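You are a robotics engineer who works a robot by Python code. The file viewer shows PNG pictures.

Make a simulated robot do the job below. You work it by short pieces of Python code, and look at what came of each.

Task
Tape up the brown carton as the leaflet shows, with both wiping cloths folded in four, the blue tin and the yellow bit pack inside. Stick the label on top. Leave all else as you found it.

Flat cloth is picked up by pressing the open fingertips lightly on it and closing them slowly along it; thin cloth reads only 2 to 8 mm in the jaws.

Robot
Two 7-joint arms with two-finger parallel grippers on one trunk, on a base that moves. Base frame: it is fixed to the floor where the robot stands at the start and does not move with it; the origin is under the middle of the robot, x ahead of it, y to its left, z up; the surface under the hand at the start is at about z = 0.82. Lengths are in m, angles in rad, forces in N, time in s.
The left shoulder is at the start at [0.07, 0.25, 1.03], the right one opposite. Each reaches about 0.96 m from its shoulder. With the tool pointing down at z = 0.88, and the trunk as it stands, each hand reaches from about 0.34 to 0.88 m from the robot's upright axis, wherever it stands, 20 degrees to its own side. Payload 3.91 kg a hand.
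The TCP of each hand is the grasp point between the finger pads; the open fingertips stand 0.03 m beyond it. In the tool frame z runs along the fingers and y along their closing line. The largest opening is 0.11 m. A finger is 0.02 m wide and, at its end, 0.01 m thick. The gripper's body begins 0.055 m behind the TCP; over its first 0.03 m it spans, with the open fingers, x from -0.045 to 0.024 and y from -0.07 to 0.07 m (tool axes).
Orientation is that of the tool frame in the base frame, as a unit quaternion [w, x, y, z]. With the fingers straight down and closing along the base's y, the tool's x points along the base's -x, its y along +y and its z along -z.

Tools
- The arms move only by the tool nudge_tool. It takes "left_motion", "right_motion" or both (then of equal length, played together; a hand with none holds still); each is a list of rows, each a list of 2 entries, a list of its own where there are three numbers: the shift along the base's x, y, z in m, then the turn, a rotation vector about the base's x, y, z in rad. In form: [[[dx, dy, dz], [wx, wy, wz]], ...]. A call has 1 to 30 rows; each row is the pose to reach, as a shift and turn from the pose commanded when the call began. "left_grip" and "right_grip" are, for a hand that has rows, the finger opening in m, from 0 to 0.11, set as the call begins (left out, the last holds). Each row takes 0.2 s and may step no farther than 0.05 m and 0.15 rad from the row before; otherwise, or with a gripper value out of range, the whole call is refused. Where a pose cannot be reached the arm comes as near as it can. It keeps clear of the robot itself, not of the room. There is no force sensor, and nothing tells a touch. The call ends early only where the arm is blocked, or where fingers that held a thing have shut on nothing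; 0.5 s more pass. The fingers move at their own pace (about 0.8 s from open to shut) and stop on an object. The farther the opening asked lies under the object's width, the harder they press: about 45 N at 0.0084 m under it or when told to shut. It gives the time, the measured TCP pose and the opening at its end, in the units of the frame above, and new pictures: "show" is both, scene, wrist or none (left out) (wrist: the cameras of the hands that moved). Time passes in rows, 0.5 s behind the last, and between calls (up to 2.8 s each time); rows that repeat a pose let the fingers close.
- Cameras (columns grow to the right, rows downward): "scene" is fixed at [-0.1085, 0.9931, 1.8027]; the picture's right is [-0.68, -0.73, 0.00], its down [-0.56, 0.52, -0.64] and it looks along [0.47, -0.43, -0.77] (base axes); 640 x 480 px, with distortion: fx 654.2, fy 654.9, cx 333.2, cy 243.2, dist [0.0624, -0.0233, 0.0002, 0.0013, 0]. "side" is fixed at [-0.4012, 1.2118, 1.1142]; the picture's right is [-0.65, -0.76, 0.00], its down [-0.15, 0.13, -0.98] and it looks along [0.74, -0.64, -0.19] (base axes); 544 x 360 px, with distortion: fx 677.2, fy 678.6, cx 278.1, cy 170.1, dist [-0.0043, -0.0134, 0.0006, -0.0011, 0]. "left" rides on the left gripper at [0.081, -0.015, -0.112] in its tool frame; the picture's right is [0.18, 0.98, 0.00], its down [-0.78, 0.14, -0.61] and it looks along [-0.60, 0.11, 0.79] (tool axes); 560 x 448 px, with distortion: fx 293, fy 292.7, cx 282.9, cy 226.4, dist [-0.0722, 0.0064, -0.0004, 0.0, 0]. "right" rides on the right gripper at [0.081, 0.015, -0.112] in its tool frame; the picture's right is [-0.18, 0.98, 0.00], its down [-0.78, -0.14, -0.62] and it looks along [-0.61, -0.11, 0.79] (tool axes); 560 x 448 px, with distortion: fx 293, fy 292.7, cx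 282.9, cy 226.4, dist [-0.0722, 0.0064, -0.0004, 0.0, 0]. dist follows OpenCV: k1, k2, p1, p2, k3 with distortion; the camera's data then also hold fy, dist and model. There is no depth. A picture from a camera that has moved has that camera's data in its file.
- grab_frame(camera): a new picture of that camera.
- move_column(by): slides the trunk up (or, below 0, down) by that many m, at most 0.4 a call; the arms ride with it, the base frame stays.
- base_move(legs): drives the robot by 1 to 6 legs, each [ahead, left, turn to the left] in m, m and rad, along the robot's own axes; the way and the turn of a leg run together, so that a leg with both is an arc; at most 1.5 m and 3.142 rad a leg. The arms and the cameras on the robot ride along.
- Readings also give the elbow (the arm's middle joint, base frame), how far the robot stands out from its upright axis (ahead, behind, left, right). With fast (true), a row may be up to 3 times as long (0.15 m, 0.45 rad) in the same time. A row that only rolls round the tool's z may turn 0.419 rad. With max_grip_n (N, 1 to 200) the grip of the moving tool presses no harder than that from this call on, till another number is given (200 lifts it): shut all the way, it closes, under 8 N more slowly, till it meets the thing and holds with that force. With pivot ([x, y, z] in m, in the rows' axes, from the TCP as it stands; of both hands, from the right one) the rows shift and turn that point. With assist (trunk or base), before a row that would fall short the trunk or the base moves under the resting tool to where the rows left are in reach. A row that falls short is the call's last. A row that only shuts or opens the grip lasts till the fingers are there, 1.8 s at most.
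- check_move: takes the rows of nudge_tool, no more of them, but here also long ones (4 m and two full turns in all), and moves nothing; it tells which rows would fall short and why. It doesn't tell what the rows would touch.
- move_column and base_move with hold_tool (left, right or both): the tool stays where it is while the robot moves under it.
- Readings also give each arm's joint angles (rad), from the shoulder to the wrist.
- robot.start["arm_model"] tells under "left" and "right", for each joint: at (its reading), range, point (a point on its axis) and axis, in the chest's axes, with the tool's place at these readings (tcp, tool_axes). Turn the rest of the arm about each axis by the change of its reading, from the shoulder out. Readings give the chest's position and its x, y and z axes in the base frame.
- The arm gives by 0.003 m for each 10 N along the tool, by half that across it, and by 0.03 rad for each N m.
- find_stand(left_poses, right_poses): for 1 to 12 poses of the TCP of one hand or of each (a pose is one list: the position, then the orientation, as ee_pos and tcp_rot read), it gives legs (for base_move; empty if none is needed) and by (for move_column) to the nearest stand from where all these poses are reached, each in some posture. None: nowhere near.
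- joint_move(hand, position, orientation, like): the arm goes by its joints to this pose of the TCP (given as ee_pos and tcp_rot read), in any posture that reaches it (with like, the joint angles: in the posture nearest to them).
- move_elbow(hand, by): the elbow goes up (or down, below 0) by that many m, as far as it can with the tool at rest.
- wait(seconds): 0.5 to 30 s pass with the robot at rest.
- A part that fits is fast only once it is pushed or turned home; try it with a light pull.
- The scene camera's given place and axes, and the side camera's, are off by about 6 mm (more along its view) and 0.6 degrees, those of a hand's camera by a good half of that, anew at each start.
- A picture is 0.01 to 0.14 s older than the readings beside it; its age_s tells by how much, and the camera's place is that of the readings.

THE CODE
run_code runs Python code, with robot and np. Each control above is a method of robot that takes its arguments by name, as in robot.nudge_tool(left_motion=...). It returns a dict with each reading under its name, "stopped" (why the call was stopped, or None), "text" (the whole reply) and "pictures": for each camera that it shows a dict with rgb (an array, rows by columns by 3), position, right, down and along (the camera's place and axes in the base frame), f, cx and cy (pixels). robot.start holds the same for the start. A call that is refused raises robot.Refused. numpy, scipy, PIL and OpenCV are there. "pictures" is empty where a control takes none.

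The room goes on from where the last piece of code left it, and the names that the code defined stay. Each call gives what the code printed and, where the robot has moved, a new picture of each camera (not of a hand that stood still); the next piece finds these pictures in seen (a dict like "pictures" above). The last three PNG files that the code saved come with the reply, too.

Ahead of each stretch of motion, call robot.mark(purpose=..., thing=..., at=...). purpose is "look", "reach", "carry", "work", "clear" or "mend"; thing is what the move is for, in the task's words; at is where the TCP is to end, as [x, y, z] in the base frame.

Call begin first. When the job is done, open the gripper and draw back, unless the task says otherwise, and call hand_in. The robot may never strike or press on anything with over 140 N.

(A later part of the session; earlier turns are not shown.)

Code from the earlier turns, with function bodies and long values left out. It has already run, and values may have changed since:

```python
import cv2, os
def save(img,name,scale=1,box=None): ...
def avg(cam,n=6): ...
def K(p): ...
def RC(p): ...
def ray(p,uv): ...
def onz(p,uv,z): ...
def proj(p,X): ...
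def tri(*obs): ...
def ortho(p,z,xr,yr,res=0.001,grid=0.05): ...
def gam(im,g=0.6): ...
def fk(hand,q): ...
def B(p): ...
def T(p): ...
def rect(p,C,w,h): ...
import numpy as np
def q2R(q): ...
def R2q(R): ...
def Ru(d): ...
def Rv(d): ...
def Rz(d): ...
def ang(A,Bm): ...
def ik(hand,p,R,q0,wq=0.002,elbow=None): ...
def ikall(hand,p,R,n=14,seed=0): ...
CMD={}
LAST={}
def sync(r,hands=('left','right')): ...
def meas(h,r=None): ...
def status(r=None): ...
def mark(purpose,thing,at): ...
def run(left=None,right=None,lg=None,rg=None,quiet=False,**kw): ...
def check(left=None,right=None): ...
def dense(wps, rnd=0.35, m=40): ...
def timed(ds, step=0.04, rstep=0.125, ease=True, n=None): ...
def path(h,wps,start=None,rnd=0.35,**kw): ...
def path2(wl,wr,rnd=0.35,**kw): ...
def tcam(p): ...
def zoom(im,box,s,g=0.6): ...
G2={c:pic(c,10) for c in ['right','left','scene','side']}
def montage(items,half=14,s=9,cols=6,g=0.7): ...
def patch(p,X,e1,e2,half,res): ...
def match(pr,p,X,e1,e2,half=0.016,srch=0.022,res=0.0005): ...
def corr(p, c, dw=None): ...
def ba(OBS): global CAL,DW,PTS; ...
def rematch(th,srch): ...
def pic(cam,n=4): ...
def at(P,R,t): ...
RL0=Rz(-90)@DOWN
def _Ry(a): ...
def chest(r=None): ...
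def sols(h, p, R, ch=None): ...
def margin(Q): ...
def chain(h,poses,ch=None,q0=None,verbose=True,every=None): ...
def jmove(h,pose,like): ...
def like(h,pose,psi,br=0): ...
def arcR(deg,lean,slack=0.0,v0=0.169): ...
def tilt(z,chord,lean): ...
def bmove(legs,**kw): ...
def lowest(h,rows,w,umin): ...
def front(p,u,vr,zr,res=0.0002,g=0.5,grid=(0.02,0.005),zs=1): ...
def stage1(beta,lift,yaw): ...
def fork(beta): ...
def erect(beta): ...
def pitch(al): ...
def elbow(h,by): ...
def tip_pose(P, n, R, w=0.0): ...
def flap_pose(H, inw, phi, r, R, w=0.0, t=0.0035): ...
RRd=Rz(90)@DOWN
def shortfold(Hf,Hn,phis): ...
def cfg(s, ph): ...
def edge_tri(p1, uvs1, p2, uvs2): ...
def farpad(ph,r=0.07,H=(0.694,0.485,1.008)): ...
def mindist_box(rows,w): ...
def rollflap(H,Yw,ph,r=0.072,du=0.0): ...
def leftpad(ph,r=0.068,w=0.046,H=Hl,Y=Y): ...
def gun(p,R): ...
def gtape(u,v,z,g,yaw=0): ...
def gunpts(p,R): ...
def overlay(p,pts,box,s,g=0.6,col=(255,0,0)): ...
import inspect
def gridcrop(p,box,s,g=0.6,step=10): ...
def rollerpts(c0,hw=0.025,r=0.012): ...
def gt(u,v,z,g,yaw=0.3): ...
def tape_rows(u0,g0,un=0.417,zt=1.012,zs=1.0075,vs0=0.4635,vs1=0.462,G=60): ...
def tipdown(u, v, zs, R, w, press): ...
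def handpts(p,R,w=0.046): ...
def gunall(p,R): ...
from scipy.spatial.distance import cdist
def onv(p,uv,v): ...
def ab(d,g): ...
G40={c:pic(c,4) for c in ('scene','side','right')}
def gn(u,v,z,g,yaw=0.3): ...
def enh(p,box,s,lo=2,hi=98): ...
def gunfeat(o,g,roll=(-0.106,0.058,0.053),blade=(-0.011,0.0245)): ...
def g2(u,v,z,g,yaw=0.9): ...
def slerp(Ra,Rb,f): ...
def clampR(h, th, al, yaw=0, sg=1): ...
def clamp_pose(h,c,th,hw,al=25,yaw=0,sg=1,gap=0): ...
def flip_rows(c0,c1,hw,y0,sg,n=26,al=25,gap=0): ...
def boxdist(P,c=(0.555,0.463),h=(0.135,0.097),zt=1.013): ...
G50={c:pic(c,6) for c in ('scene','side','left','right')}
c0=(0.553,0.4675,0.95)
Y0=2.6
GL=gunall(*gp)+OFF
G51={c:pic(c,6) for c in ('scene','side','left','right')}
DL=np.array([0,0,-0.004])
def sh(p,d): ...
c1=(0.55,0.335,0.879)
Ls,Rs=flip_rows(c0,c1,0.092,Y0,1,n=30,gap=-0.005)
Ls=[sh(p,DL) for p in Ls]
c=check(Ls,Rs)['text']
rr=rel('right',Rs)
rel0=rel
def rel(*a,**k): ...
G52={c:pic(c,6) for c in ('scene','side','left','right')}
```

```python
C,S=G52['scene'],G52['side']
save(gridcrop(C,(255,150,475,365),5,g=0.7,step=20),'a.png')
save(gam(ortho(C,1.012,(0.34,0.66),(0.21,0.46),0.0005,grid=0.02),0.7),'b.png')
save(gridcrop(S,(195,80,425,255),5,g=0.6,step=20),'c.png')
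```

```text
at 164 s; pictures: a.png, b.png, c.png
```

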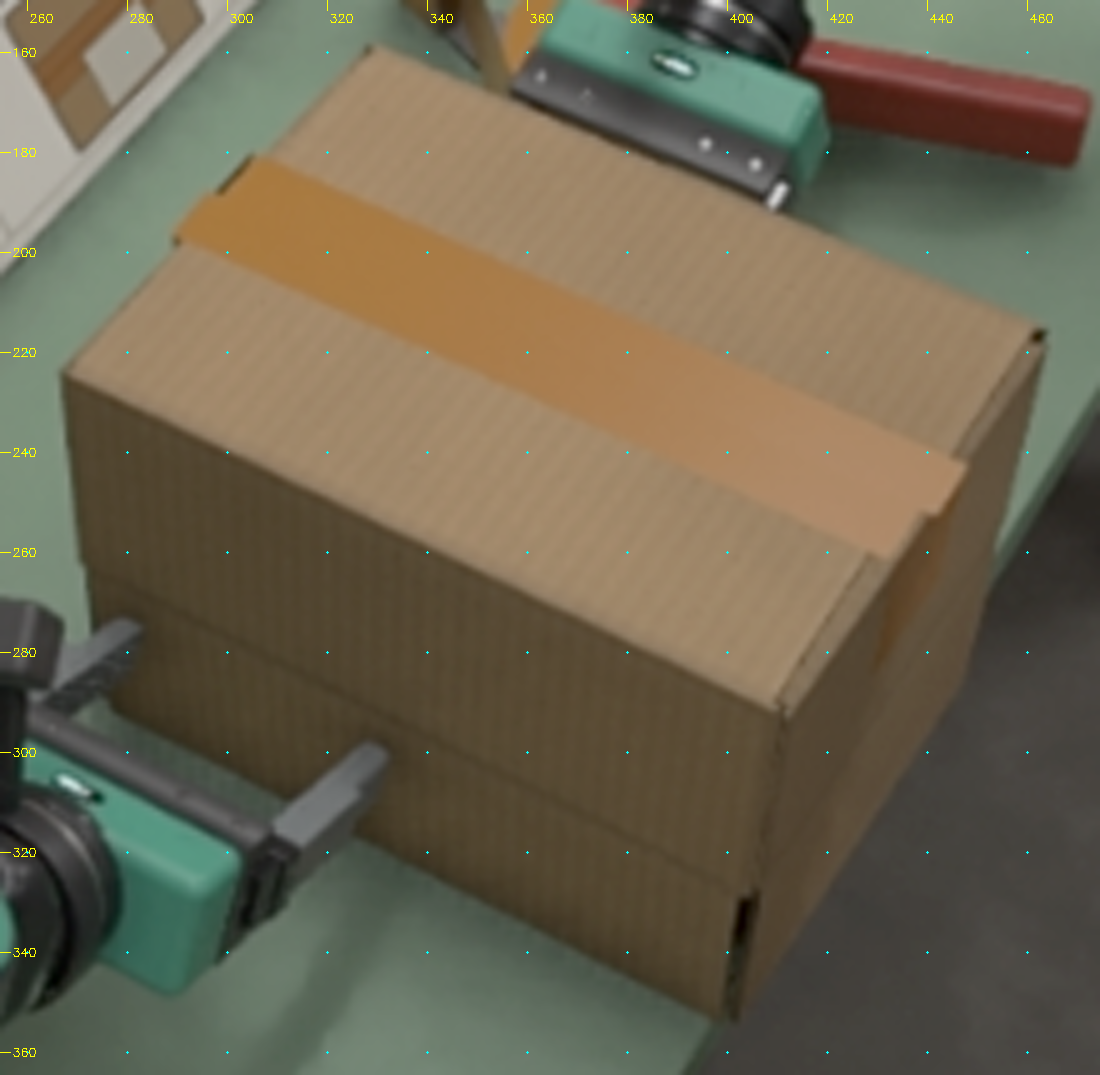

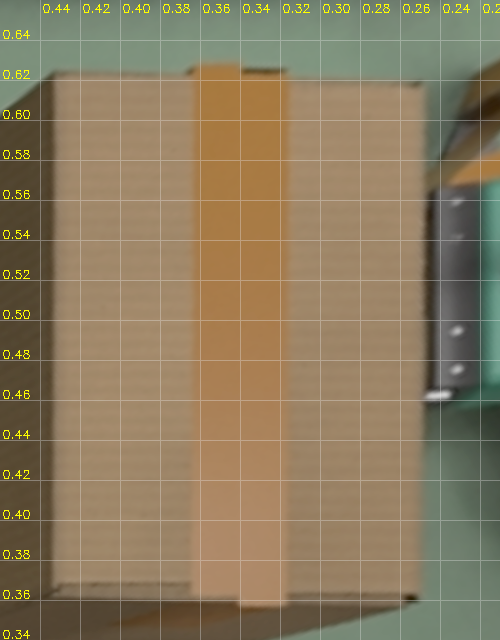

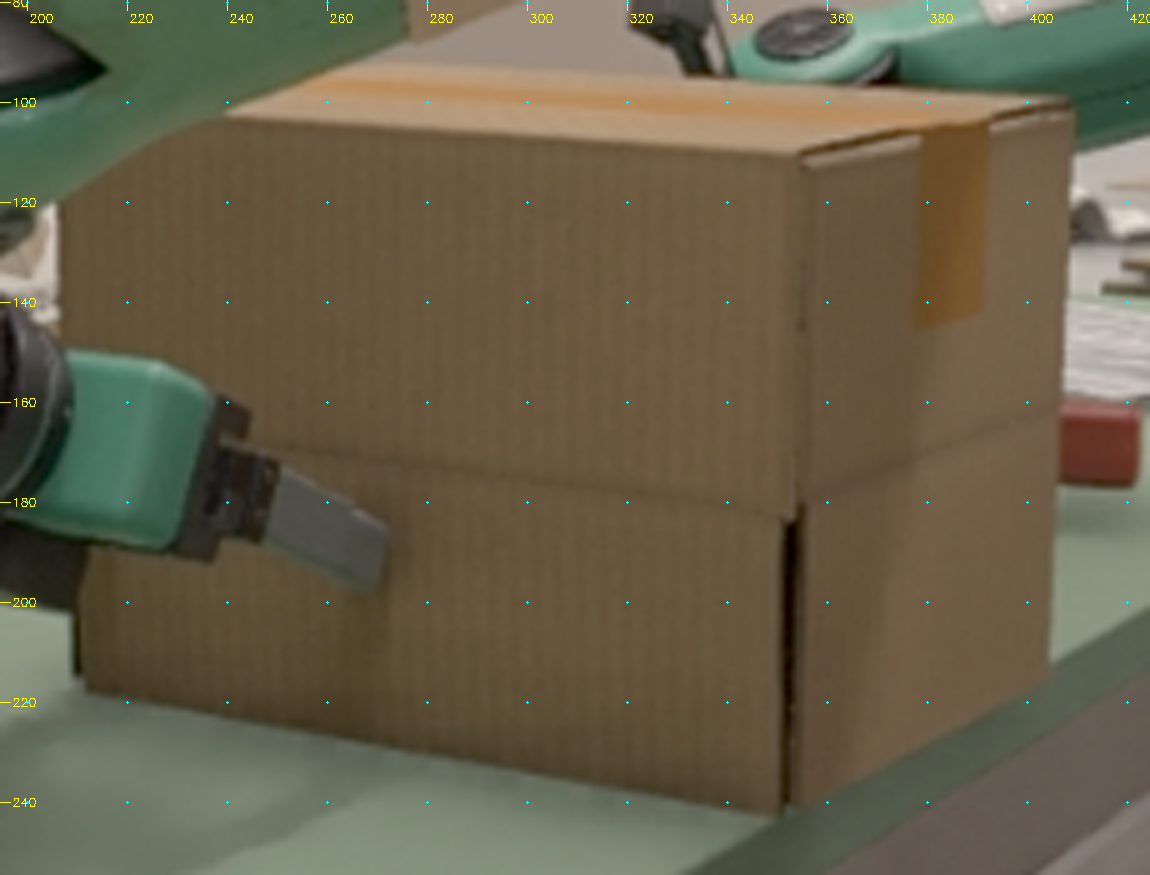

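```python
save(gridcrop(G51['side'],(60,130,160,220),9,g=0.5,step=10),'a.png')
pL=(np.array([0.5455,0.6028,0.9617]),clamp_pose('left',c0,0,0.092,yaw=Y0)[1])
def onu(p,uv,u):
    o,d=ray(p,uv);return o+d*(u-o[0])/d[0]
for u in (0.505,0.52,0.535):
    P=onu(G51['side'],(95,209),u);print(P,pL[1].T@(P-pL[0]))
for x in (0.081,0.11,0.125): print(x,proj(G51['side'],[pL[0]+pL[1]@np.array([x,-0.015,z]) for z in(-0.10,-0.112,-0.135)]).round(1).tolist())
```

```text
[0.505  0.7772 0.9279] [ 0.1051 -0.0325 -0.1453]
[0.52   0.7638 0.9229] [ 0.1036 -0.0182 -0.1304]
[0.535  0.7503 0.9178] [ 0.1022 -0.0038 -0.1154]
0.081 [[116.0, 195.2], [109.1, 192.8], [95.4, 188.0]]
0.11 [[109.6, 219.6], [102.5, 217.5], [88.6, 213.3]]
0.125 [[106.2, 232.4], [99.1, 230.4], [85.0, 226.6]]
at 164 s; pictures: a.png
```

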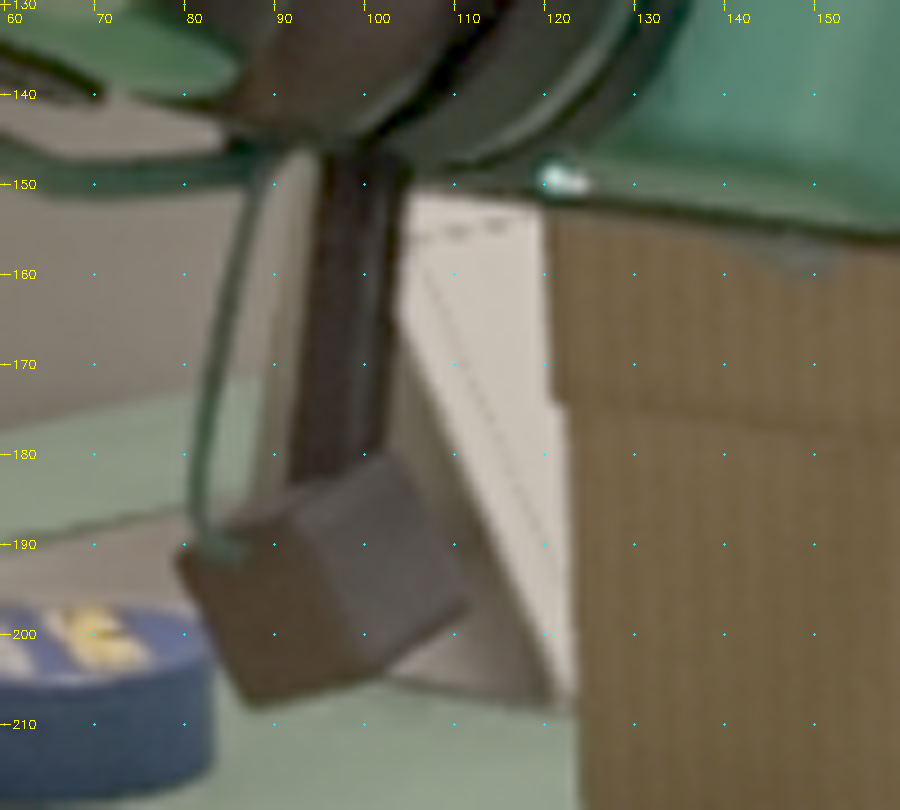

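```python
def cp2(h,c,th,gap,al0=25,al1=38,hw=0.092,yaw=0):
    s=1 if h=='left' else -1
    base=RL0 if h=='left' else RRd
    f=(1-np.cos(np.radians(th)))/2;be=al0-(al0+al1)*f
    R=Rz(yaw)@Rv(180-th)@Ru(-s*(90+be))@base
    sb=abs(np.sin(np.radians(be)))
    sup=0.008*sb+0.002*(1-np.cos(np.radians(be)))+0.0002
    tip=np.array(c)+Rz(yaw)@np.array([0,s*(hw+gap+sup),0])+(DL if h=='left' else 0)
    return (tip-R@np.array([0,0,0.03]),R)
print(cp2('left',(0.55,0.335,0.885),0,-0.005)[0],CMD['left'][0],np.abs(cp2('left',(0.55,0.335,0.885),0,-0.005)[1]-CMD['left'][1]).max())
vc=0.3345
seq=[((0.55,vc,0.885),0.008),((0.545,vc,0.89),0.012)]
wl=[cp2('left',c,0,g) for c,g in seq];wr=[cp2('right',c,0,g) for c,g in seq]
mark('mend','carton: take a new hold on its long walls',wr[-1][0])
r=run(wl,wr,quiet=True)
seq=[((0.525,vc,0.91),0.013),((0.50,vc,0.933),0.012),((0.492,vc,0.94),0.008),((0.492,vc,0.94),0.001),((0.492,vc,0.94),-0.004),((0.492,vc,0.94),-0.007),((0.493,vc,0.951),-0.007),((0.497,vc,0.965),-0.007)]
wl=[cp2('left',c,0,g) for c,g in seq];wr=[cp2('right',c,0,g) for c,g in seq]
r=run(wl,wr,lg=0.11,rg=0.11)
G53={c:pic(c,4) for c in ('scene','side','left','right')}
save(gridcrop(G53['side'],(195,70,425,255),5,g=0.6,step=20),'c.png')
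```

```text
[0.55   0.453  0.8937] [0.55   0.453  0.8937] 0.0
t 167.8 stopped: None base [-0.051   0.4157] 0.09 chest z 1.2303
  left [0.4969 0.4579 0.9739] err [-0.1  7.5  0.2] rot [ 0.1 -0.1 -0.5] w 0.1101 q [ 1.27  0.78 -1.63  1.81  2.36 -0.54  1.9 ] elb [0.3  0.93 1.14]
  right [0.4956 0.2116 0.9779] err [-1.4 -6.9  0.2] rot [-0.5 -0.2 -0.1] w 0.1101 q [ 1.    1.08 -1.28  1.78  2.39 -0.88  1.74] elb [ 0.2  -0.18  1.13]
at 168 s; pictures: scene, right, left, side, c.png
```

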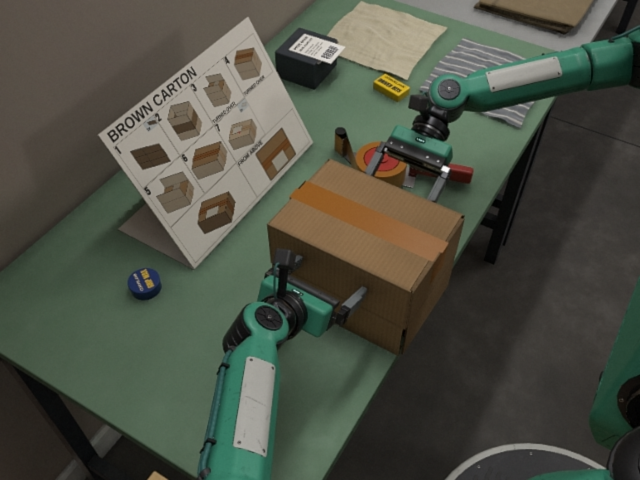

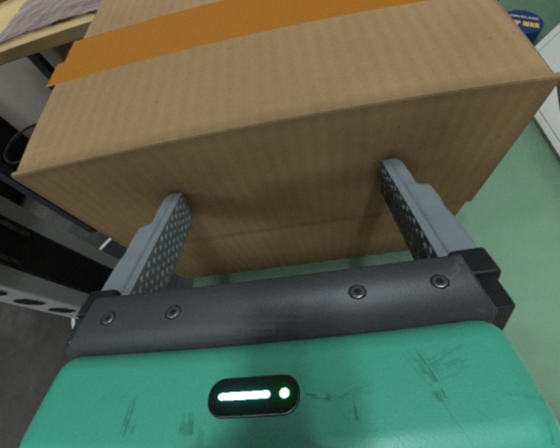

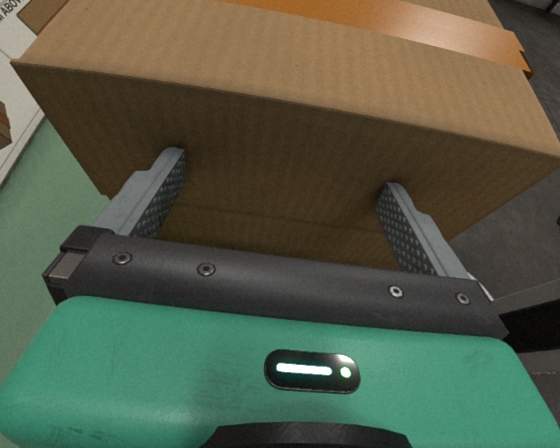

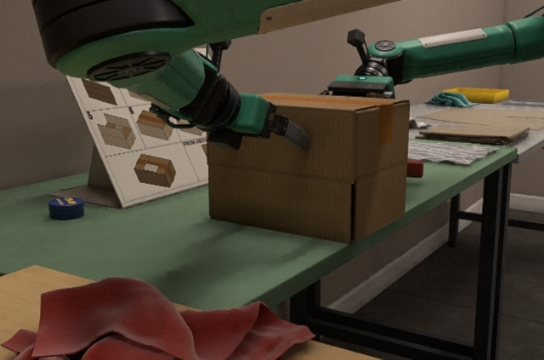

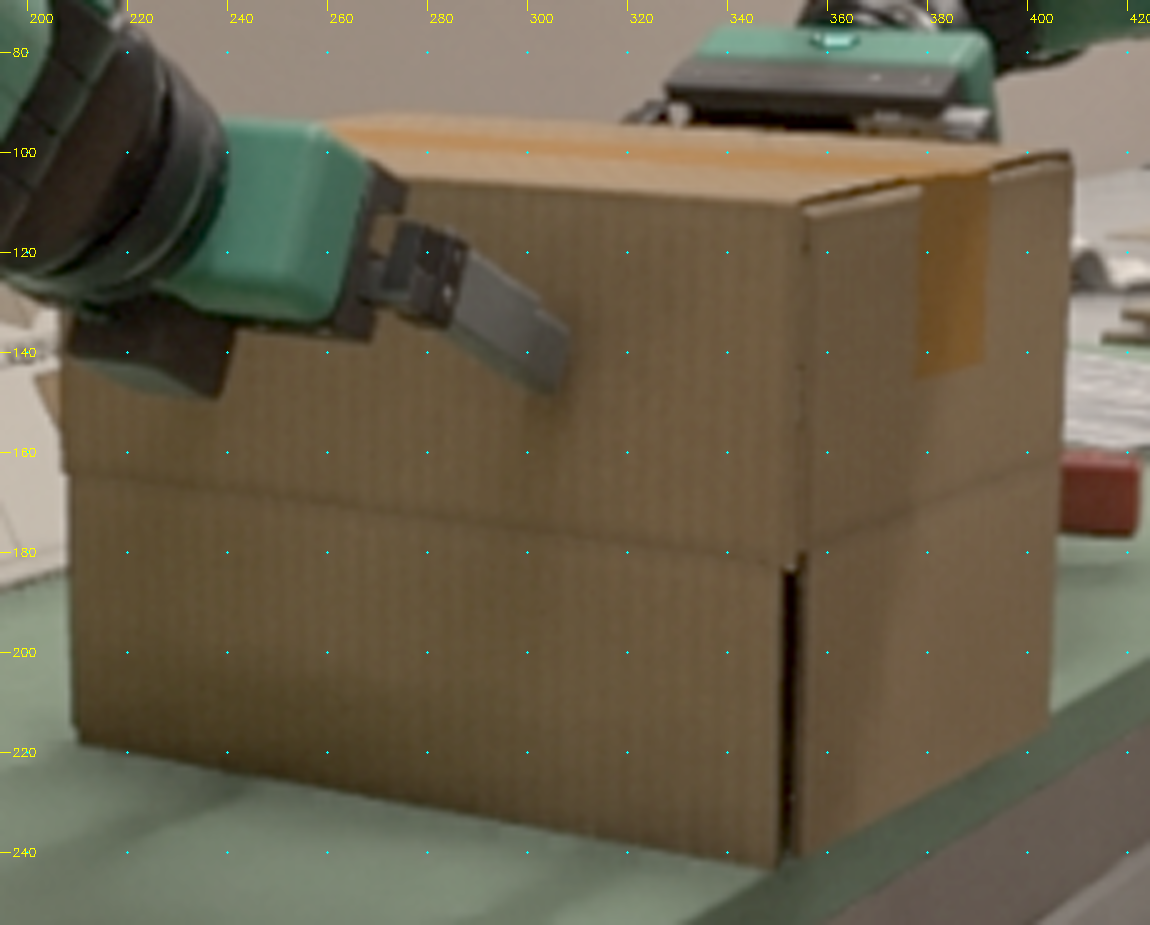

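```python
seq=[((0.494,vc,0.948),25),((0.492,vc,0.931),22),((0.492,vc,0.929),15),((0.492,vc,0.929),8),((0.492,vc,0.929),3),((0.495,vc,0.940),3),((0.502,vc,0.954),3)]
wl=[cp2('left',c,0,-0.006,al0=a) for c,a in seq];wr=[cp2('right',c,0,-0.006,al0=a) for c,a in seq]
print([round(cdist(handpts(*b,0.11),GL).min(),3) for b in wr])
c=check(wl,wr)['text']
assert c.startswith('every')
mark('mend','carton: set the fingertips square on its walls and lift',wr[-1][0])
r=run(wl,wr)
G54={c:pic(c,4) for c in ('scene','side','left','right')}
save(gridcrop(G54['side'],(195,70,425,255),5,g=0.6,step=20),'c.png')
```

```text
[np.float64(0.084), np.float64(0.063), np.float64(0.049), np.float64(0.031), np.float64(0.017), np.float64(0.028), np.float64(0.042)]
every row is in reach
t 169.6 stopped: None base [-0.051   0.4157] 0.09 chest z 1.2298
  left [0.5019 0.4565 0.9515] err [-0.1  5.4 -0.1] rot [ 0.1 -0.3 -0.5] w 0.1101 q [ 0.7   0.68 -1.04  1.66  2.45 -0.77  1.57] elb [0.23 0.9  0.99]
  right [0.5006 0.2131 0.9549] err [-1.4 -4.9 -0.7] rot [ 0.  -0.3  0.1] w 0.1101 q [ 0.58  0.92 -0.87  1.61  2.62 -1.04  1.44] elb [ 0.17 -0.14  1.03]
at 170 s; pictures: scene, right, left, side, c.png
```

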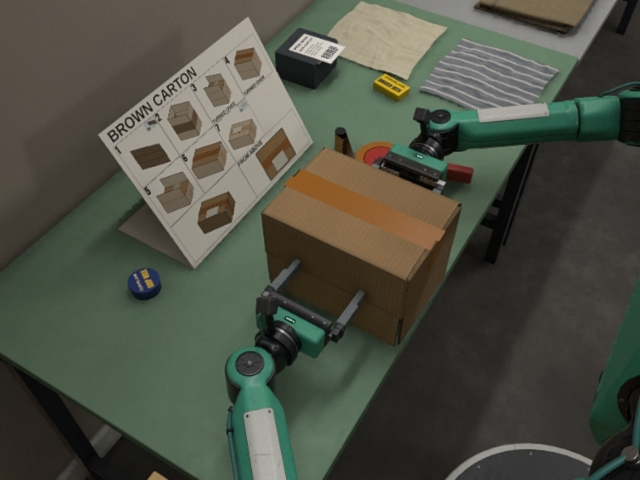

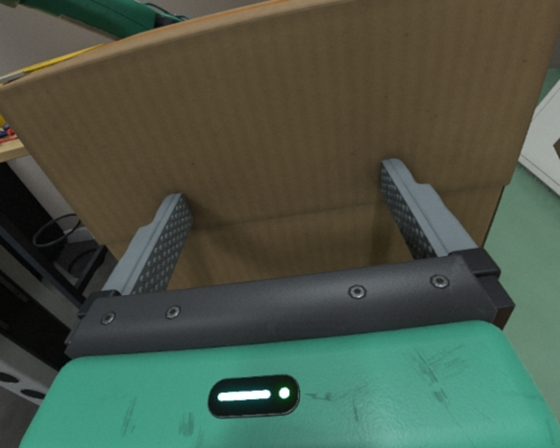

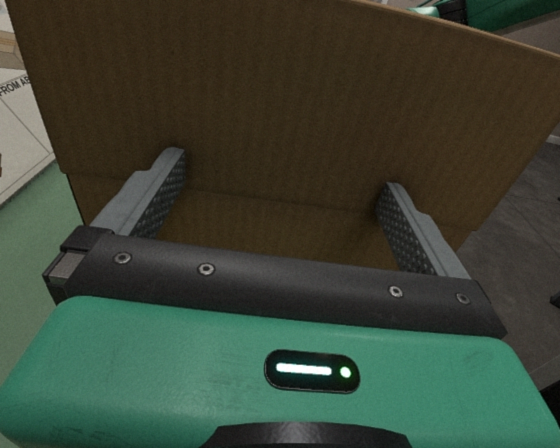

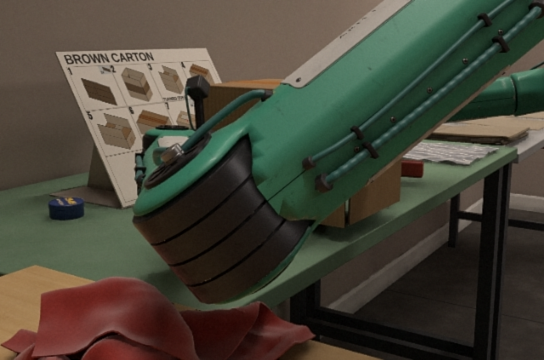

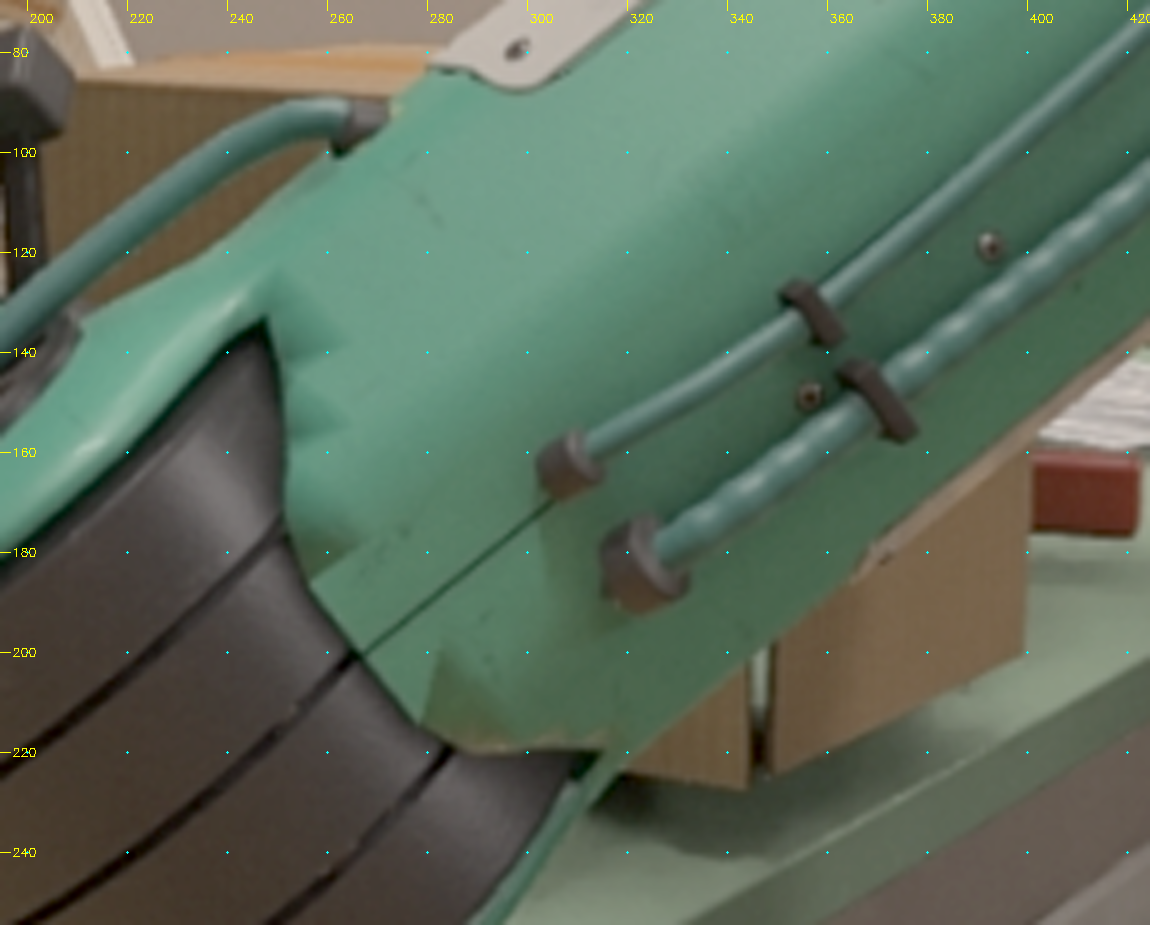

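```python
def cp3(h,c,th,be,gap,hw=0.092,yaw=0):
    s=1 if h=='left' else -1
    base=RL0 if h=='left' else RRd
    R=Rz(yaw)@Rv(180-th)@Ru(-s*(90+be))@base
    sb=abs(np.sin(np.radians(be)))
    sup=0.008*sb+0.002*(1-np.cos(np.radians(be)))+0.0002
    tip=np.array(c)+Rz(yaw)@np.array([0,s*(hw+gap+sup),0])+(DL if h=='left' else 0)
    return (tip-R@np.array([0,0,0.03]),R)
mark('mend','carton: left elbow clear of the side table for the turn',CMD['left'][0])
elbow('left',0.08)
n=25;seq=[]
for i in range(1,n+1):
    f=i/n;th=180*f;e=f*f*(3-2*f)
    z=np.interp(th,[0,10,25,45,65,120,150,180],[0.954,0.977,1.005,1.018,1.016,1.002,0.985,0.951])
    t=np.radians(th);need=0.131*abs(np.sin(t))+(0.1105*np.cos(t) if th<90 else -0.083*np.cos(t))
    assert z-0.8185-need>0.02,(th,z-0.8185-need)
    seq.append(((0.502+(0.55-0.502)*e,vc+(0.42-vc)*e,z),th,3-5*f))
seq+=[((0.55,0.42,0.936),180,-6),((0.55,0.42,0.921),180,-10.5),((0.55,0.42,0.910),180,-14)]
Ls=[cp3('left',c,th,be,-0.0065) for c,th,be in seq];Rs=[cp3('right',c,th,be,-0.0065) for c,th,be in seq]
print([round(cdist(handpts(*b,0.11),GL).min(),3) for b in Rs[::2]+Rs[-1:]],[round(handpts(*b,0.11)[:,2].min(),3) for b in Rs[-6:]])
print(check(Ls,Rs)['text'])
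_=chain('left',Ls[::5]+Ls[-1:])
_=chain('right',Rs[::5]+Rs[-1:])
```

```text
t 170.8 stopped: None base [-0.051   0.4157] 0.09 chest z 1.2312
  left [0.5015 0.4565 0.9514] err [-0.5  5.4 -0.2] rot [-0.1 -0.2 -0.3] w 0.1101 q [ 0.92  0.74 -1.37  1.65  2.82 -0.68  1.3 ] elb [0.27 0.92 1.05]
  right [0.5009 0.2128 0.9551] err [-1.1 -5.1 -0.5] rot [ 0.  -0.3  0.1] w 0.1101 q [ 0.58  0.92 -0.87  1.61  2.62 -1.05  1.44] elb [ 0.17 -0.14  1.03]
[np.float64(0.065), np.float64(0.091), np.float64(0.101), np.float64(0.091), np.float64(0.078), np.float64(0.073), np.float64(0.077), np.float64(0.081), np.float64(0.078), np.float64(0.072), np.float64(0.066), np.float64(0.05), np.float64(0.035), np.float64(0.041), np.float64(0.042)] [np.float64(0.865), np.float64(0.859), np.float64(0.855), np.float64(0.849), np.float64(0.845), np.float64(0.842)]
every row is in reach
every row is in reach
left branch 0 cost 1.0 min margin 0.63 at 0
    0 [0.5  0.45 0.97] [ 0.59  0.6  -0.84  1.68  2.24 -0.84  1.61] psi 55 el [0.22 0.88 0.96]
    1 [0.51 0.46 1.01] [ 0.57  0.58 -0.71  1.73  2.16 -0.88  1.12] psi 50 el [0.21 0.87 0.95]
    2 [0.52 0.49 1.01] [ 0.52  0.54 -0.59  1.67  2.14 -1.    0.47] psi 45 el [0.21 0.86 0.94]
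    3 [0.54 0.51 1.  ] [ 0.5   0.49 -0.48  1.59  2.11 -1.15 -0.17] psi 40 el [0.2  0.85 0.93]
    4 [0.55 0.53 0.98] [ 0.47  0.44 -0.39  1.52  2.04 -1.27 -0.82] psi 35 el [0.2  0.83 0.91]
    5 [0.55 0.54 0.94] [ 0.46  0.43 -0.39  1.46  1.96 -1.3  -1.36] psi 35 el [0.2  0.82 0.91]
    6 [0.55 0.54 0.91] [ 0.49  0.48 -0.47  1.47  1.88 -1.26 -1.33] psi 40 el [0.2  0.84 0.92]
left branch 1 cost 1000000000.7 min margin 0.47 at 2
right branch 0 cost 1.0 min margin 0.56 at 0
    0 [0.5  0.22 0.97] [ 0.39  0.75 -0.48  1.63  2.31 -1.18  1.57] psi 55 el [ 0.15 -0.1   0.96]
    1 [0.51 0.23 1.02] [ 0.42  0.71 -0.41  1.7   2.26 -1.16  1.06] psi 50 el [ 0.16 -0.09  0.96]
    2 [0.52 0.25 1.01] [ 0.43  0.62 -0.4   1.65  2.2  -1.18  0.45] psi 45 el [ 0.18 -0.06  0.94]
    3 [0.54 0.28 1.  ] [ 0.46  0.53 -0.4   1.59  2.13 -1.22 -0.17] psi 40 el [ 0.19 -0.03  0.93]
    4 [0.55 0.3  0.98] [ 0.47  0.44 -0.37  1.53  2.04 -1.26 -0.8 ] psi 35 el [ 0.2  -0.    0.91]
    5 [0.55 0.3  0.94] [ 0.45  0.43 -0.39  1.48  1.95 -1.27 -1.34] psi 35 el [0.2  0.01 0.91]
    6 [0.55 0.3  0.92] [ 0.48  0.48 -0.48  1.49  1.87 -1.24 -1.31] psi 40 el [ 0.21 -0.01  0.92]
right branch 1 cost 1000000000.7 min margin 0.41 at 2
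at 171 s; pictures: scene, side
```

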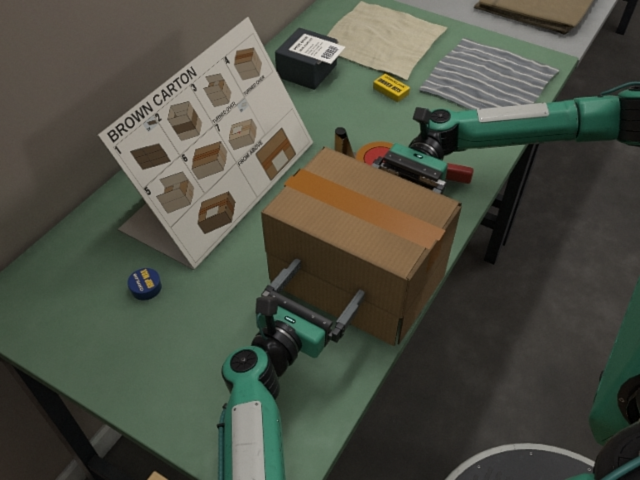

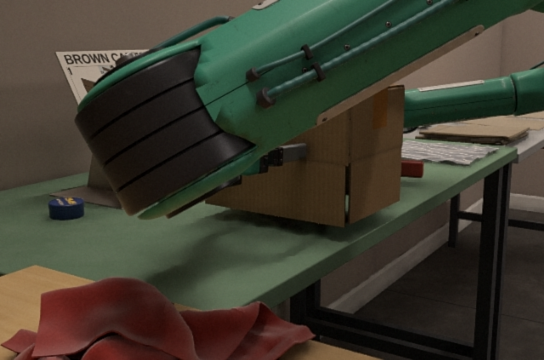

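```python
Ra=G40['right'];Sd=G50['side']
save(np.hstack([gridcrop(Ra,(130,215,250,295),6,g=0.7,step=20),cv2.resize(gridcrop(Sd,(0,260,330,360),3,g=0.7,step=40),(990,480))]),'a.png')
for k in ['G1','G2','G3','G4','G5','G6','G7','G8','G9','G18','G22','G25','G31','G32','G35','G40','G50','G51']:
    G=globals()[k]
    for c in ('left','right'):
        if c in G:
            X=np.array([0.3,0.9,0.89]);uv=proj(G[c],[X])[0];d=(RC(G[c])@(X-G[c]['position']))
            if d[2]>0.1 and 0<uv[0]<560 and 0<uv[1]<448: print(k,c,uv.round(),d[2].round(2))
```

```text
G2 left [308. 120.] 0.43
G18 right [378. 334.] 0.58
G22 right [457. 422.] 0.43
G35 right [146. 339.] 0.72
G40 right [212. 257.] 0.64
G51 right [397. 124.] 0.66
at 171 s; pictures: a.png
```

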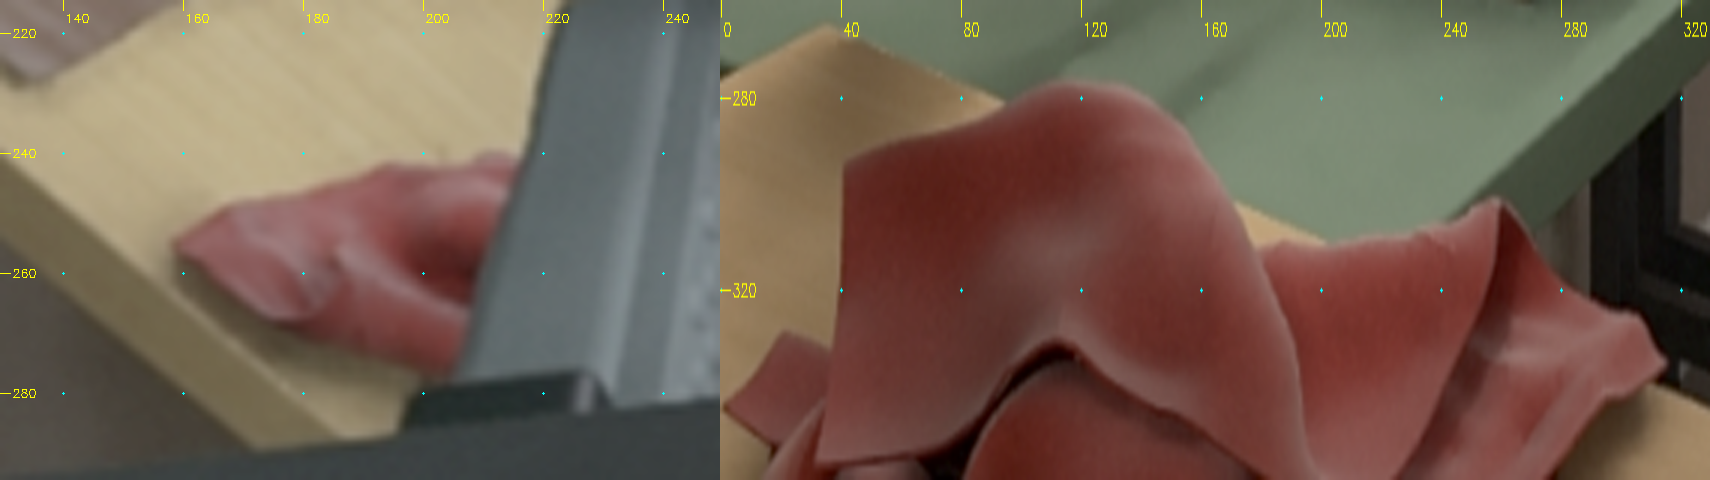

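```python
p=G2['left']
save(np.hstack([gam(ortho(p,0.88,(0.1,0.55),(0.72,1.12),0.0008),0.7)]),'a.png')
for z in (0.90,0.915,0.93): print(z,onz(Sd,(117,276),z),onz(Sd,(259,301),z))
print(onz(Sd,(315,336),0.865),onz(Sd,(35,265),0.862))
```

```text
0.9 [0.389  0.8598 0.9   ] [0.2483 0.8398 0.9   ]
0.915 [0.3584 0.8888 0.915 ] [0.2275 0.8702 0.915 ]
0.93 [0.3277 0.9178 0.93  ] [0.2068 0.9006 0.93  ]
[0.2141 0.8068 0.865 ] [0.5696 0.8101 0.862 ]
at 171 s; pictures: a.png
```

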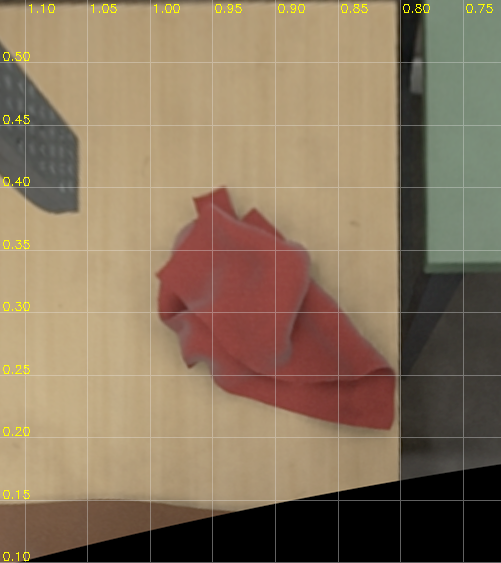

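```python
mark('carry','carton: turn it over onto its taped bottom',Rs[-1][0])
r=run(Ls[:13],Rs[:13])
```

```text
t 173.9 stopped: None base [-0.051   0.4157] 0.09 chest z 1.2307
  left [0.5266 0.5019 1.0078] err [-0.6  6.3  3.1] rot [-1.4 -0.  -0.4] w 0.1101 q [ 0.58  0.63 -0.71  1.64  2.33 -0.96  0.1 ] elb [0.21 0.89 0.96]
  right [0.5263 0.2591 1.0055] err [-1.  -5.  -3.2] rot [-1.7 -0.  -0.3] w 0.1101 q [ 0.48  0.67 -0.49  1.64  2.24 -1.13  0.16] elb [ 0.18 -0.07  0.96]
at 174 s; pictures: scene, right, left, side
```

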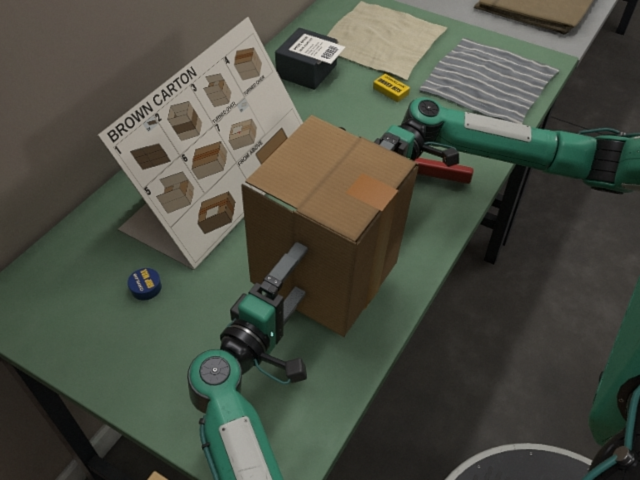

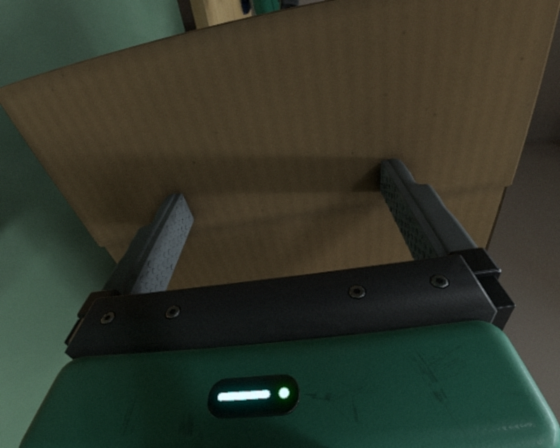

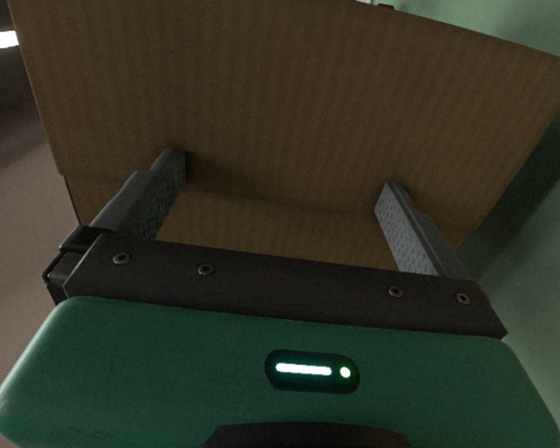

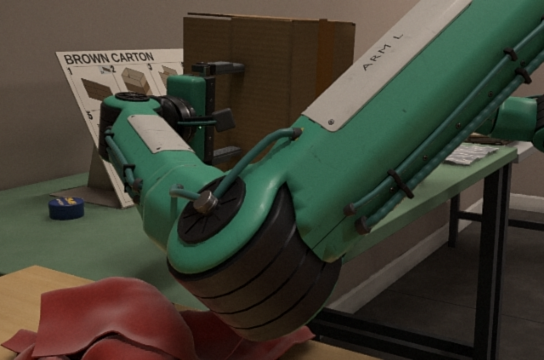

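```python
print(robot.start['arm_model']['left']['range'])
for dz in (0.12,0.17):
    print('dz',dz)
    _=chain('left',[sh(p,(0,0,-dz)) for p in [Ls[12],Ls[17],Ls[22],Ls[24],Ls[-1]]])
    _=chain('right',[sh(p,(0,0,-dz)) for p in [Rs[12],Rs[17],Rs[22],Rs[24],Rs[-1]]])
```

```text
[[-1.15192, 2.96706], [-0.40143, 2.56563], [-2.56563, 2.56563], [0.03491, 2.51327], [-2.86234, 2.86234], [-2.00713, 2.00713], [-3.00197, 3.00197]]
dz 0.12
left branch 0 cost 0.6 min margin 0.65 at 0
    0 [0.53 0.5  0.88] [ 0.45  0.47 -0.63  1.4   2.21 -1.11 -0.09] psi 45 el [0.19 0.84 0.91]
    1 [0.54 0.52 0.87] [ 0.44  0.42 -0.52  1.31  2.14 -1.24 -0.73] psi 40 el [0.19 0.82 0.9 ]
    2 [0.55 0.53 0.84] [ 0.45  0.41 -0.51  1.21  2.13 -1.3  -1.42] psi 40 el [0.2  0.82 0.9 ]
    3 [0.55 0.54 0.83] [ 0.45  0.4  -0.51  1.17  2.12 -1.3  -1.7 ] psi 40 el [0.2  0.81 0.9 ]
    4 [0.55 0.54 0.79] [ 0.48  0.44 -0.6   1.18  1.98 -1.22 -1.65] psi 45 el [0.2  0.82 0.91]
left branch 1 cost 0.4 min margin 0.68 at 0
    0 [0.53 0.5  0.88] [ 1.17  0.68 -1.88  1.4   0.31  0.89  2.27] psi 105 el [0.31 0.9  1.1 ]
    1 [0.54 0.52 0.87] [ 1.07  0.69 -1.74  1.31  0.14  0.96  1.76] psi 100 el [0.3  0.9  1.07]
    2 [0.55 0.53 0.84] [ 0.97  0.66 -1.6   1.21 -0.    1.02  1.2 ] psi 95 el [0.29 0.9  1.04]
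    3 [0.55 0.54 0.83] [ 0.95  0.65 -1.6   1.17 -0.01  1.03  0.93] psi 95 el [0.29 0.89 1.04]
    4 [0.55 0.54 0.79] [ 1.02  0.64 -1.71  1.18 -0.11  0.9   0.99] psi 100 el [0.3  0.89 1.05]
right branch 0 cost 0.5 min margin 0.58 at 0
    0 [0.53 0.26 0.89] [ 0.42  0.58 -0.56  1.4   2.29 -1.21 -0.13] psi 50 el [ 0.18 -0.04  0.93]
    1 [0.54 0.29 0.88] [ 0.45  0.49 -0.55  1.32  2.21 -1.24 -0.75] psi 45 el [ 0.19 -0.01  0.92]
    2 [0.55 0.3  0.85] [ 0.45  0.41 -0.51  1.23  2.12 -1.28 -1.41] psi 40 el [0.2  0.01 0.9 ]
    3 [0.55 0.3  0.83] [ 0.44  0.4  -0.52  1.19  2.12 -1.28 -1.69] psi 40 el [0.2  0.02 0.9 ]
    4 [0.55 0.3  0.8 ] [ 0.47  0.44 -0.61  1.21  1.98 -1.2  -1.63] psi 45 el [0.2  0.01 0.91]
right branch 1 cost 0.5 min margin 0.65 at 0
    0 [0.53 0.26 0.89] [ 1.12  0.81 -1.8   1.4   0.2   0.99  2.35] psi 105 el [ 0.28 -0.11  1.1 ]
    1 [0.54 0.29 0.88] [ 1.06  0.74 -1.71  1.32  0.11  0.99  1.78] psi 100 el [ 0.29 -0.09  1.08]
    2 [0.55 0.3  0.85] [ 0.97  0.67 -1.61  1.23  0.01  1.    1.2 ] psi 95 el [ 0.29 -0.07  1.05]
    3 [0.55 0.3  0.83] [ 0.89  0.65 -1.5   1.19 -0.1   1.01  0.99] psi 90 el [ 0.28 -0.06  1.02]
    4 [0.55 0.3  0.8 ] [ 0.96  0.65 -1.61  1.21 -0.21  0.88  1.06] psi 95 el [ 0.29 -0.06  1.04]
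dz 0.17
left branch 0 cost 0.6 min margin 0.63 at 0
    0 [0.53 0.5  0.83] [ 0.44  0.43 -0.65  1.27  2.23 -1.15 -0.22] psi 45 el [0.19 0.82 0.9 ]
    1 [0.54 0.52 0.82] [ 0.44  0.38 -0.54  1.17  2.15 -1.28 -0.85] psi 40 el [0.19 0.81 0.9 ]
    2 [0.55 0.53 0.79] [ 0.46  0.36 -0.53  1.05  2.14 -1.34 -1.55] psi 40 el [0.2 0.8 0.9]
    3 [0.55 0.54 0.78] [ 0.47  0.35 -0.54  0.99  2.13 -1.35 -1.84] psi 40 el [0.2  0.79 0.9 ]
    4 [0.55 0.54 0.74] [ 0.49  0.39 -0.63  1.01  2.   -1.25 -1.79] psi 45 el [0.21 0.81 0.91]
left branch 1 cost 0.4 min margin 0.70 at 0
    0 [0.53 0.5  0.83] [ 1.08  0.62 -1.87  1.27  0.3   0.96  2.23] psi 105 el [0.31 0.88 1.07]
    1 [0.54 0.52 0.82] [ 1.    0.62 -1.73  1.17  0.13  1.03  1.71] psi 100 el [0.3  0.88 1.04]
    2 [0.55 0.53 0.79] [ 0.9   0.58 -1.6   1.05 -0.01  1.1   1.14] psi 95 el [0.29 0.87 1.02]
    3 [0.55 0.54 0.78] [ 0.88  0.56 -1.59  0.99 -0.01  1.12  0.88] psi 95 el [0.29 0.86 1.01]
    4 [0.55 0.54 0.74] [ 0.94  0.56 -1.7   1.01 -0.1   0.97  0.92] psi 100 el [0.3  0.86 1.02]
right branch 0 cost 0.6 min margin 0.57 at 0
    0 [0.53 0.26 0.84] [ 0.41  0.53 -0.59  1.26  2.29 -1.25 -0.24] psi 50 el [ 0.18 -0.03  0.92]
    1 [0.54 0.29 0.83] [ 0.44  0.45 -0.57  1.18  2.22 -1.28 -0.87] psi 45 el [0.19 0.   0.91]
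    2 [0.55 0.3  0.8 ] [ 0.45  0.37 -0.53  1.08  2.14 -1.32 -1.54] psi 40 el [0.2  0.03 0.9 ]
    3 [0.55 0.3  0.78] [ 0.46  0.35 -0.54  1.03  2.14 -1.32 -1.82] psi 40 el [0.2  0.04 0.9 ]
    4 [0.55 0.3  0.75] [ 0.48  0.39 -0.63  1.04  2.   -1.22 -1.77] psi 45 el [0.21 0.02 0.91]
right branch 1 cost 0.5 min margin 0.70 at 0
    0 [0.53 0.26 0.84] [ 1.03  0.74 -1.77  1.26  0.18  1.06  2.31] psi 105 el [ 0.28 -0.09  1.07]
    1 [0.54 0.29 0.83] [ 0.98  0.67 -1.69  1.18  0.1   1.06  1.73] psi 100 el [ 0.29 -0.07  1.05]
    2 [0.55 0.3  0.8 ] [ 0.91  0.6  -1.6   1.08  0.    1.08  1.14] psi 95 el [ 0.29 -0.04  1.02]
    3 [0.55 0.3  0.78] [ 0.84  0.57 -1.49  1.03 -0.1   1.09  0.92] psi 90 el [ 0.28 -0.03  1.  ]
    4 [0.55 0.3  0.75] [ 0.9   0.57 -1.61  1.04 -0.19  0.95  0.98] psi 95 el [ 0.29 -0.03  1.01]
at 174 s; pictures: none, as the robot has not moved
```

```python
def cmove(by,**kw):
    m0={h:meas(h) for h in CMD}
    r=robot.move_column(by=by,**kw);LAST['r']=r
    ht=kw.get('hold_tool');hold=('left','right') if ht=='both' else (ht,)
    for h in ('left','right'):
        if h not in hold:
            m=meas(h);dR=m[1]@m0[h][1].T;CMD[h]=(CMD[h][0]+m[0]-m0[h][0],CMD[h][1])
    status(r);return r
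mark('carry','carton: turn it over, elbow clear of the side table',CMD['right'][0]+np.array([0,0,0.11]))
cmove(0.11)
dz=CMD['right'][0][2]-Rs[12][0][2];print(dz)
n2=len(Ls)-13
L2=[];R2=[]
for i in range(n2):
    k=max(0,1-(i+1)/9);k=k*k*(3-2*k)
    rl=min(1,(i+1)/3)*(0.0025 if i<8 else 0.0015)
    L2.append(sh(Ls[13+i],(0,0,dz*k+rl)));R2.append(sh(Rs[13+i],(0,0,dz*k-rl)))
print(check(L2,R2)['text'])
```

```text
t 175.9 stopped: None base [-0.051   0.4157] 0.09 chest z 1.3403
  left [0.5276 0.5014 1.117 ] err [-0.6  6.3  3.1] rot [-1.5 -0.1 -0.5] w 0.1101 q [ 0.59  0.63 -0.72  1.64  2.34 -0.96  0.09] elb [0.21 0.89 1.07]
  right [0.5274 0.2585 1.1146] err [-1.  -5.  -3.2] rot [-1.6  0.2 -0.3] w 0.1101 q [ 0.48  0.67 -0.5   1.64  2.25 -1.13  0.16] elb [ 0.18 -0.08  1.07]
0.10909999999999997
every row is in reach
every row is in reach
at 176 s; pictures: scene, right, left, side
```

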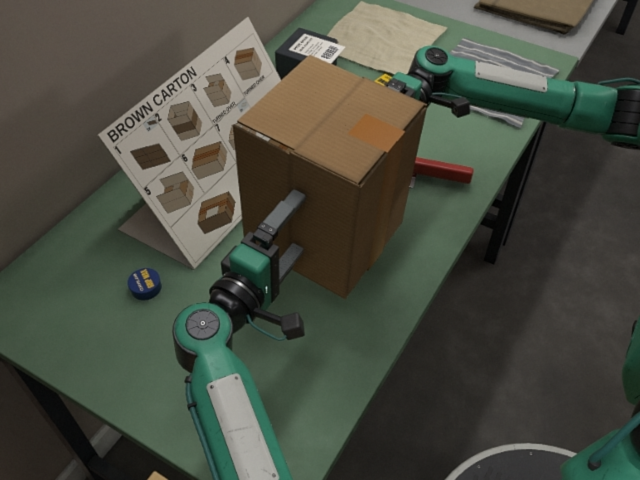

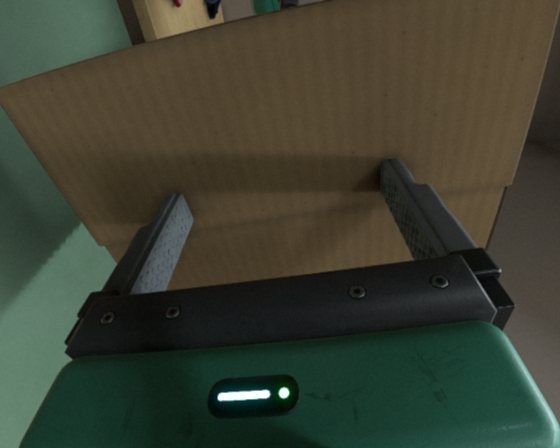

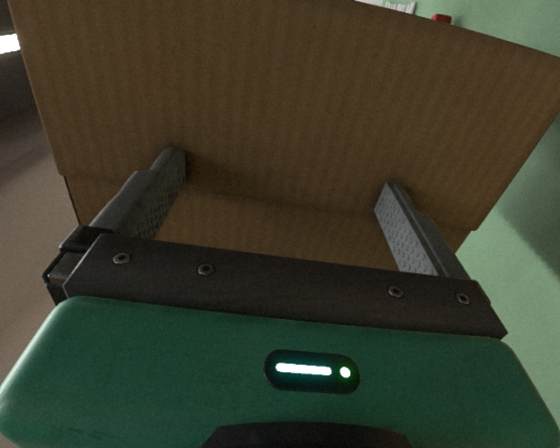

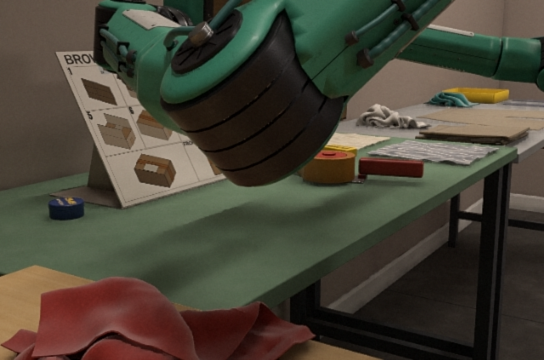

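```python
mark('carry','carton: turn it over onto its taped bottom',R2[-1][0])
r=run(L2,R2)
G55={c:pic(c,4) for c in ('scene','side','left','right')}
```

```text
t 179.4 stopped: None base [-0.051   0.4157] 0.09 chest z 1.3406
  left [0.5461 0.5436 0.9158] err [-3.9  6.8  1. ] rot [ 0.4 -0.3 -1. ] w 0.1101 q [ 0.47  0.46 -0.58  1.24  1.96 -1.25 -1.62] elb [0.2  0.83 1.02]
  right [0.5501 0.2984 0.9173] err [ 0.1 -4.8  1.5] rot [ 0.2 -0.2 -1.5] w 0.1101 q [ 0.4   0.38 -0.44  1.27  1.83 -1.26 -1.56] elb [0.18 0.02 1.  ]
at 179 s; pictures: scene, right, left, side
```

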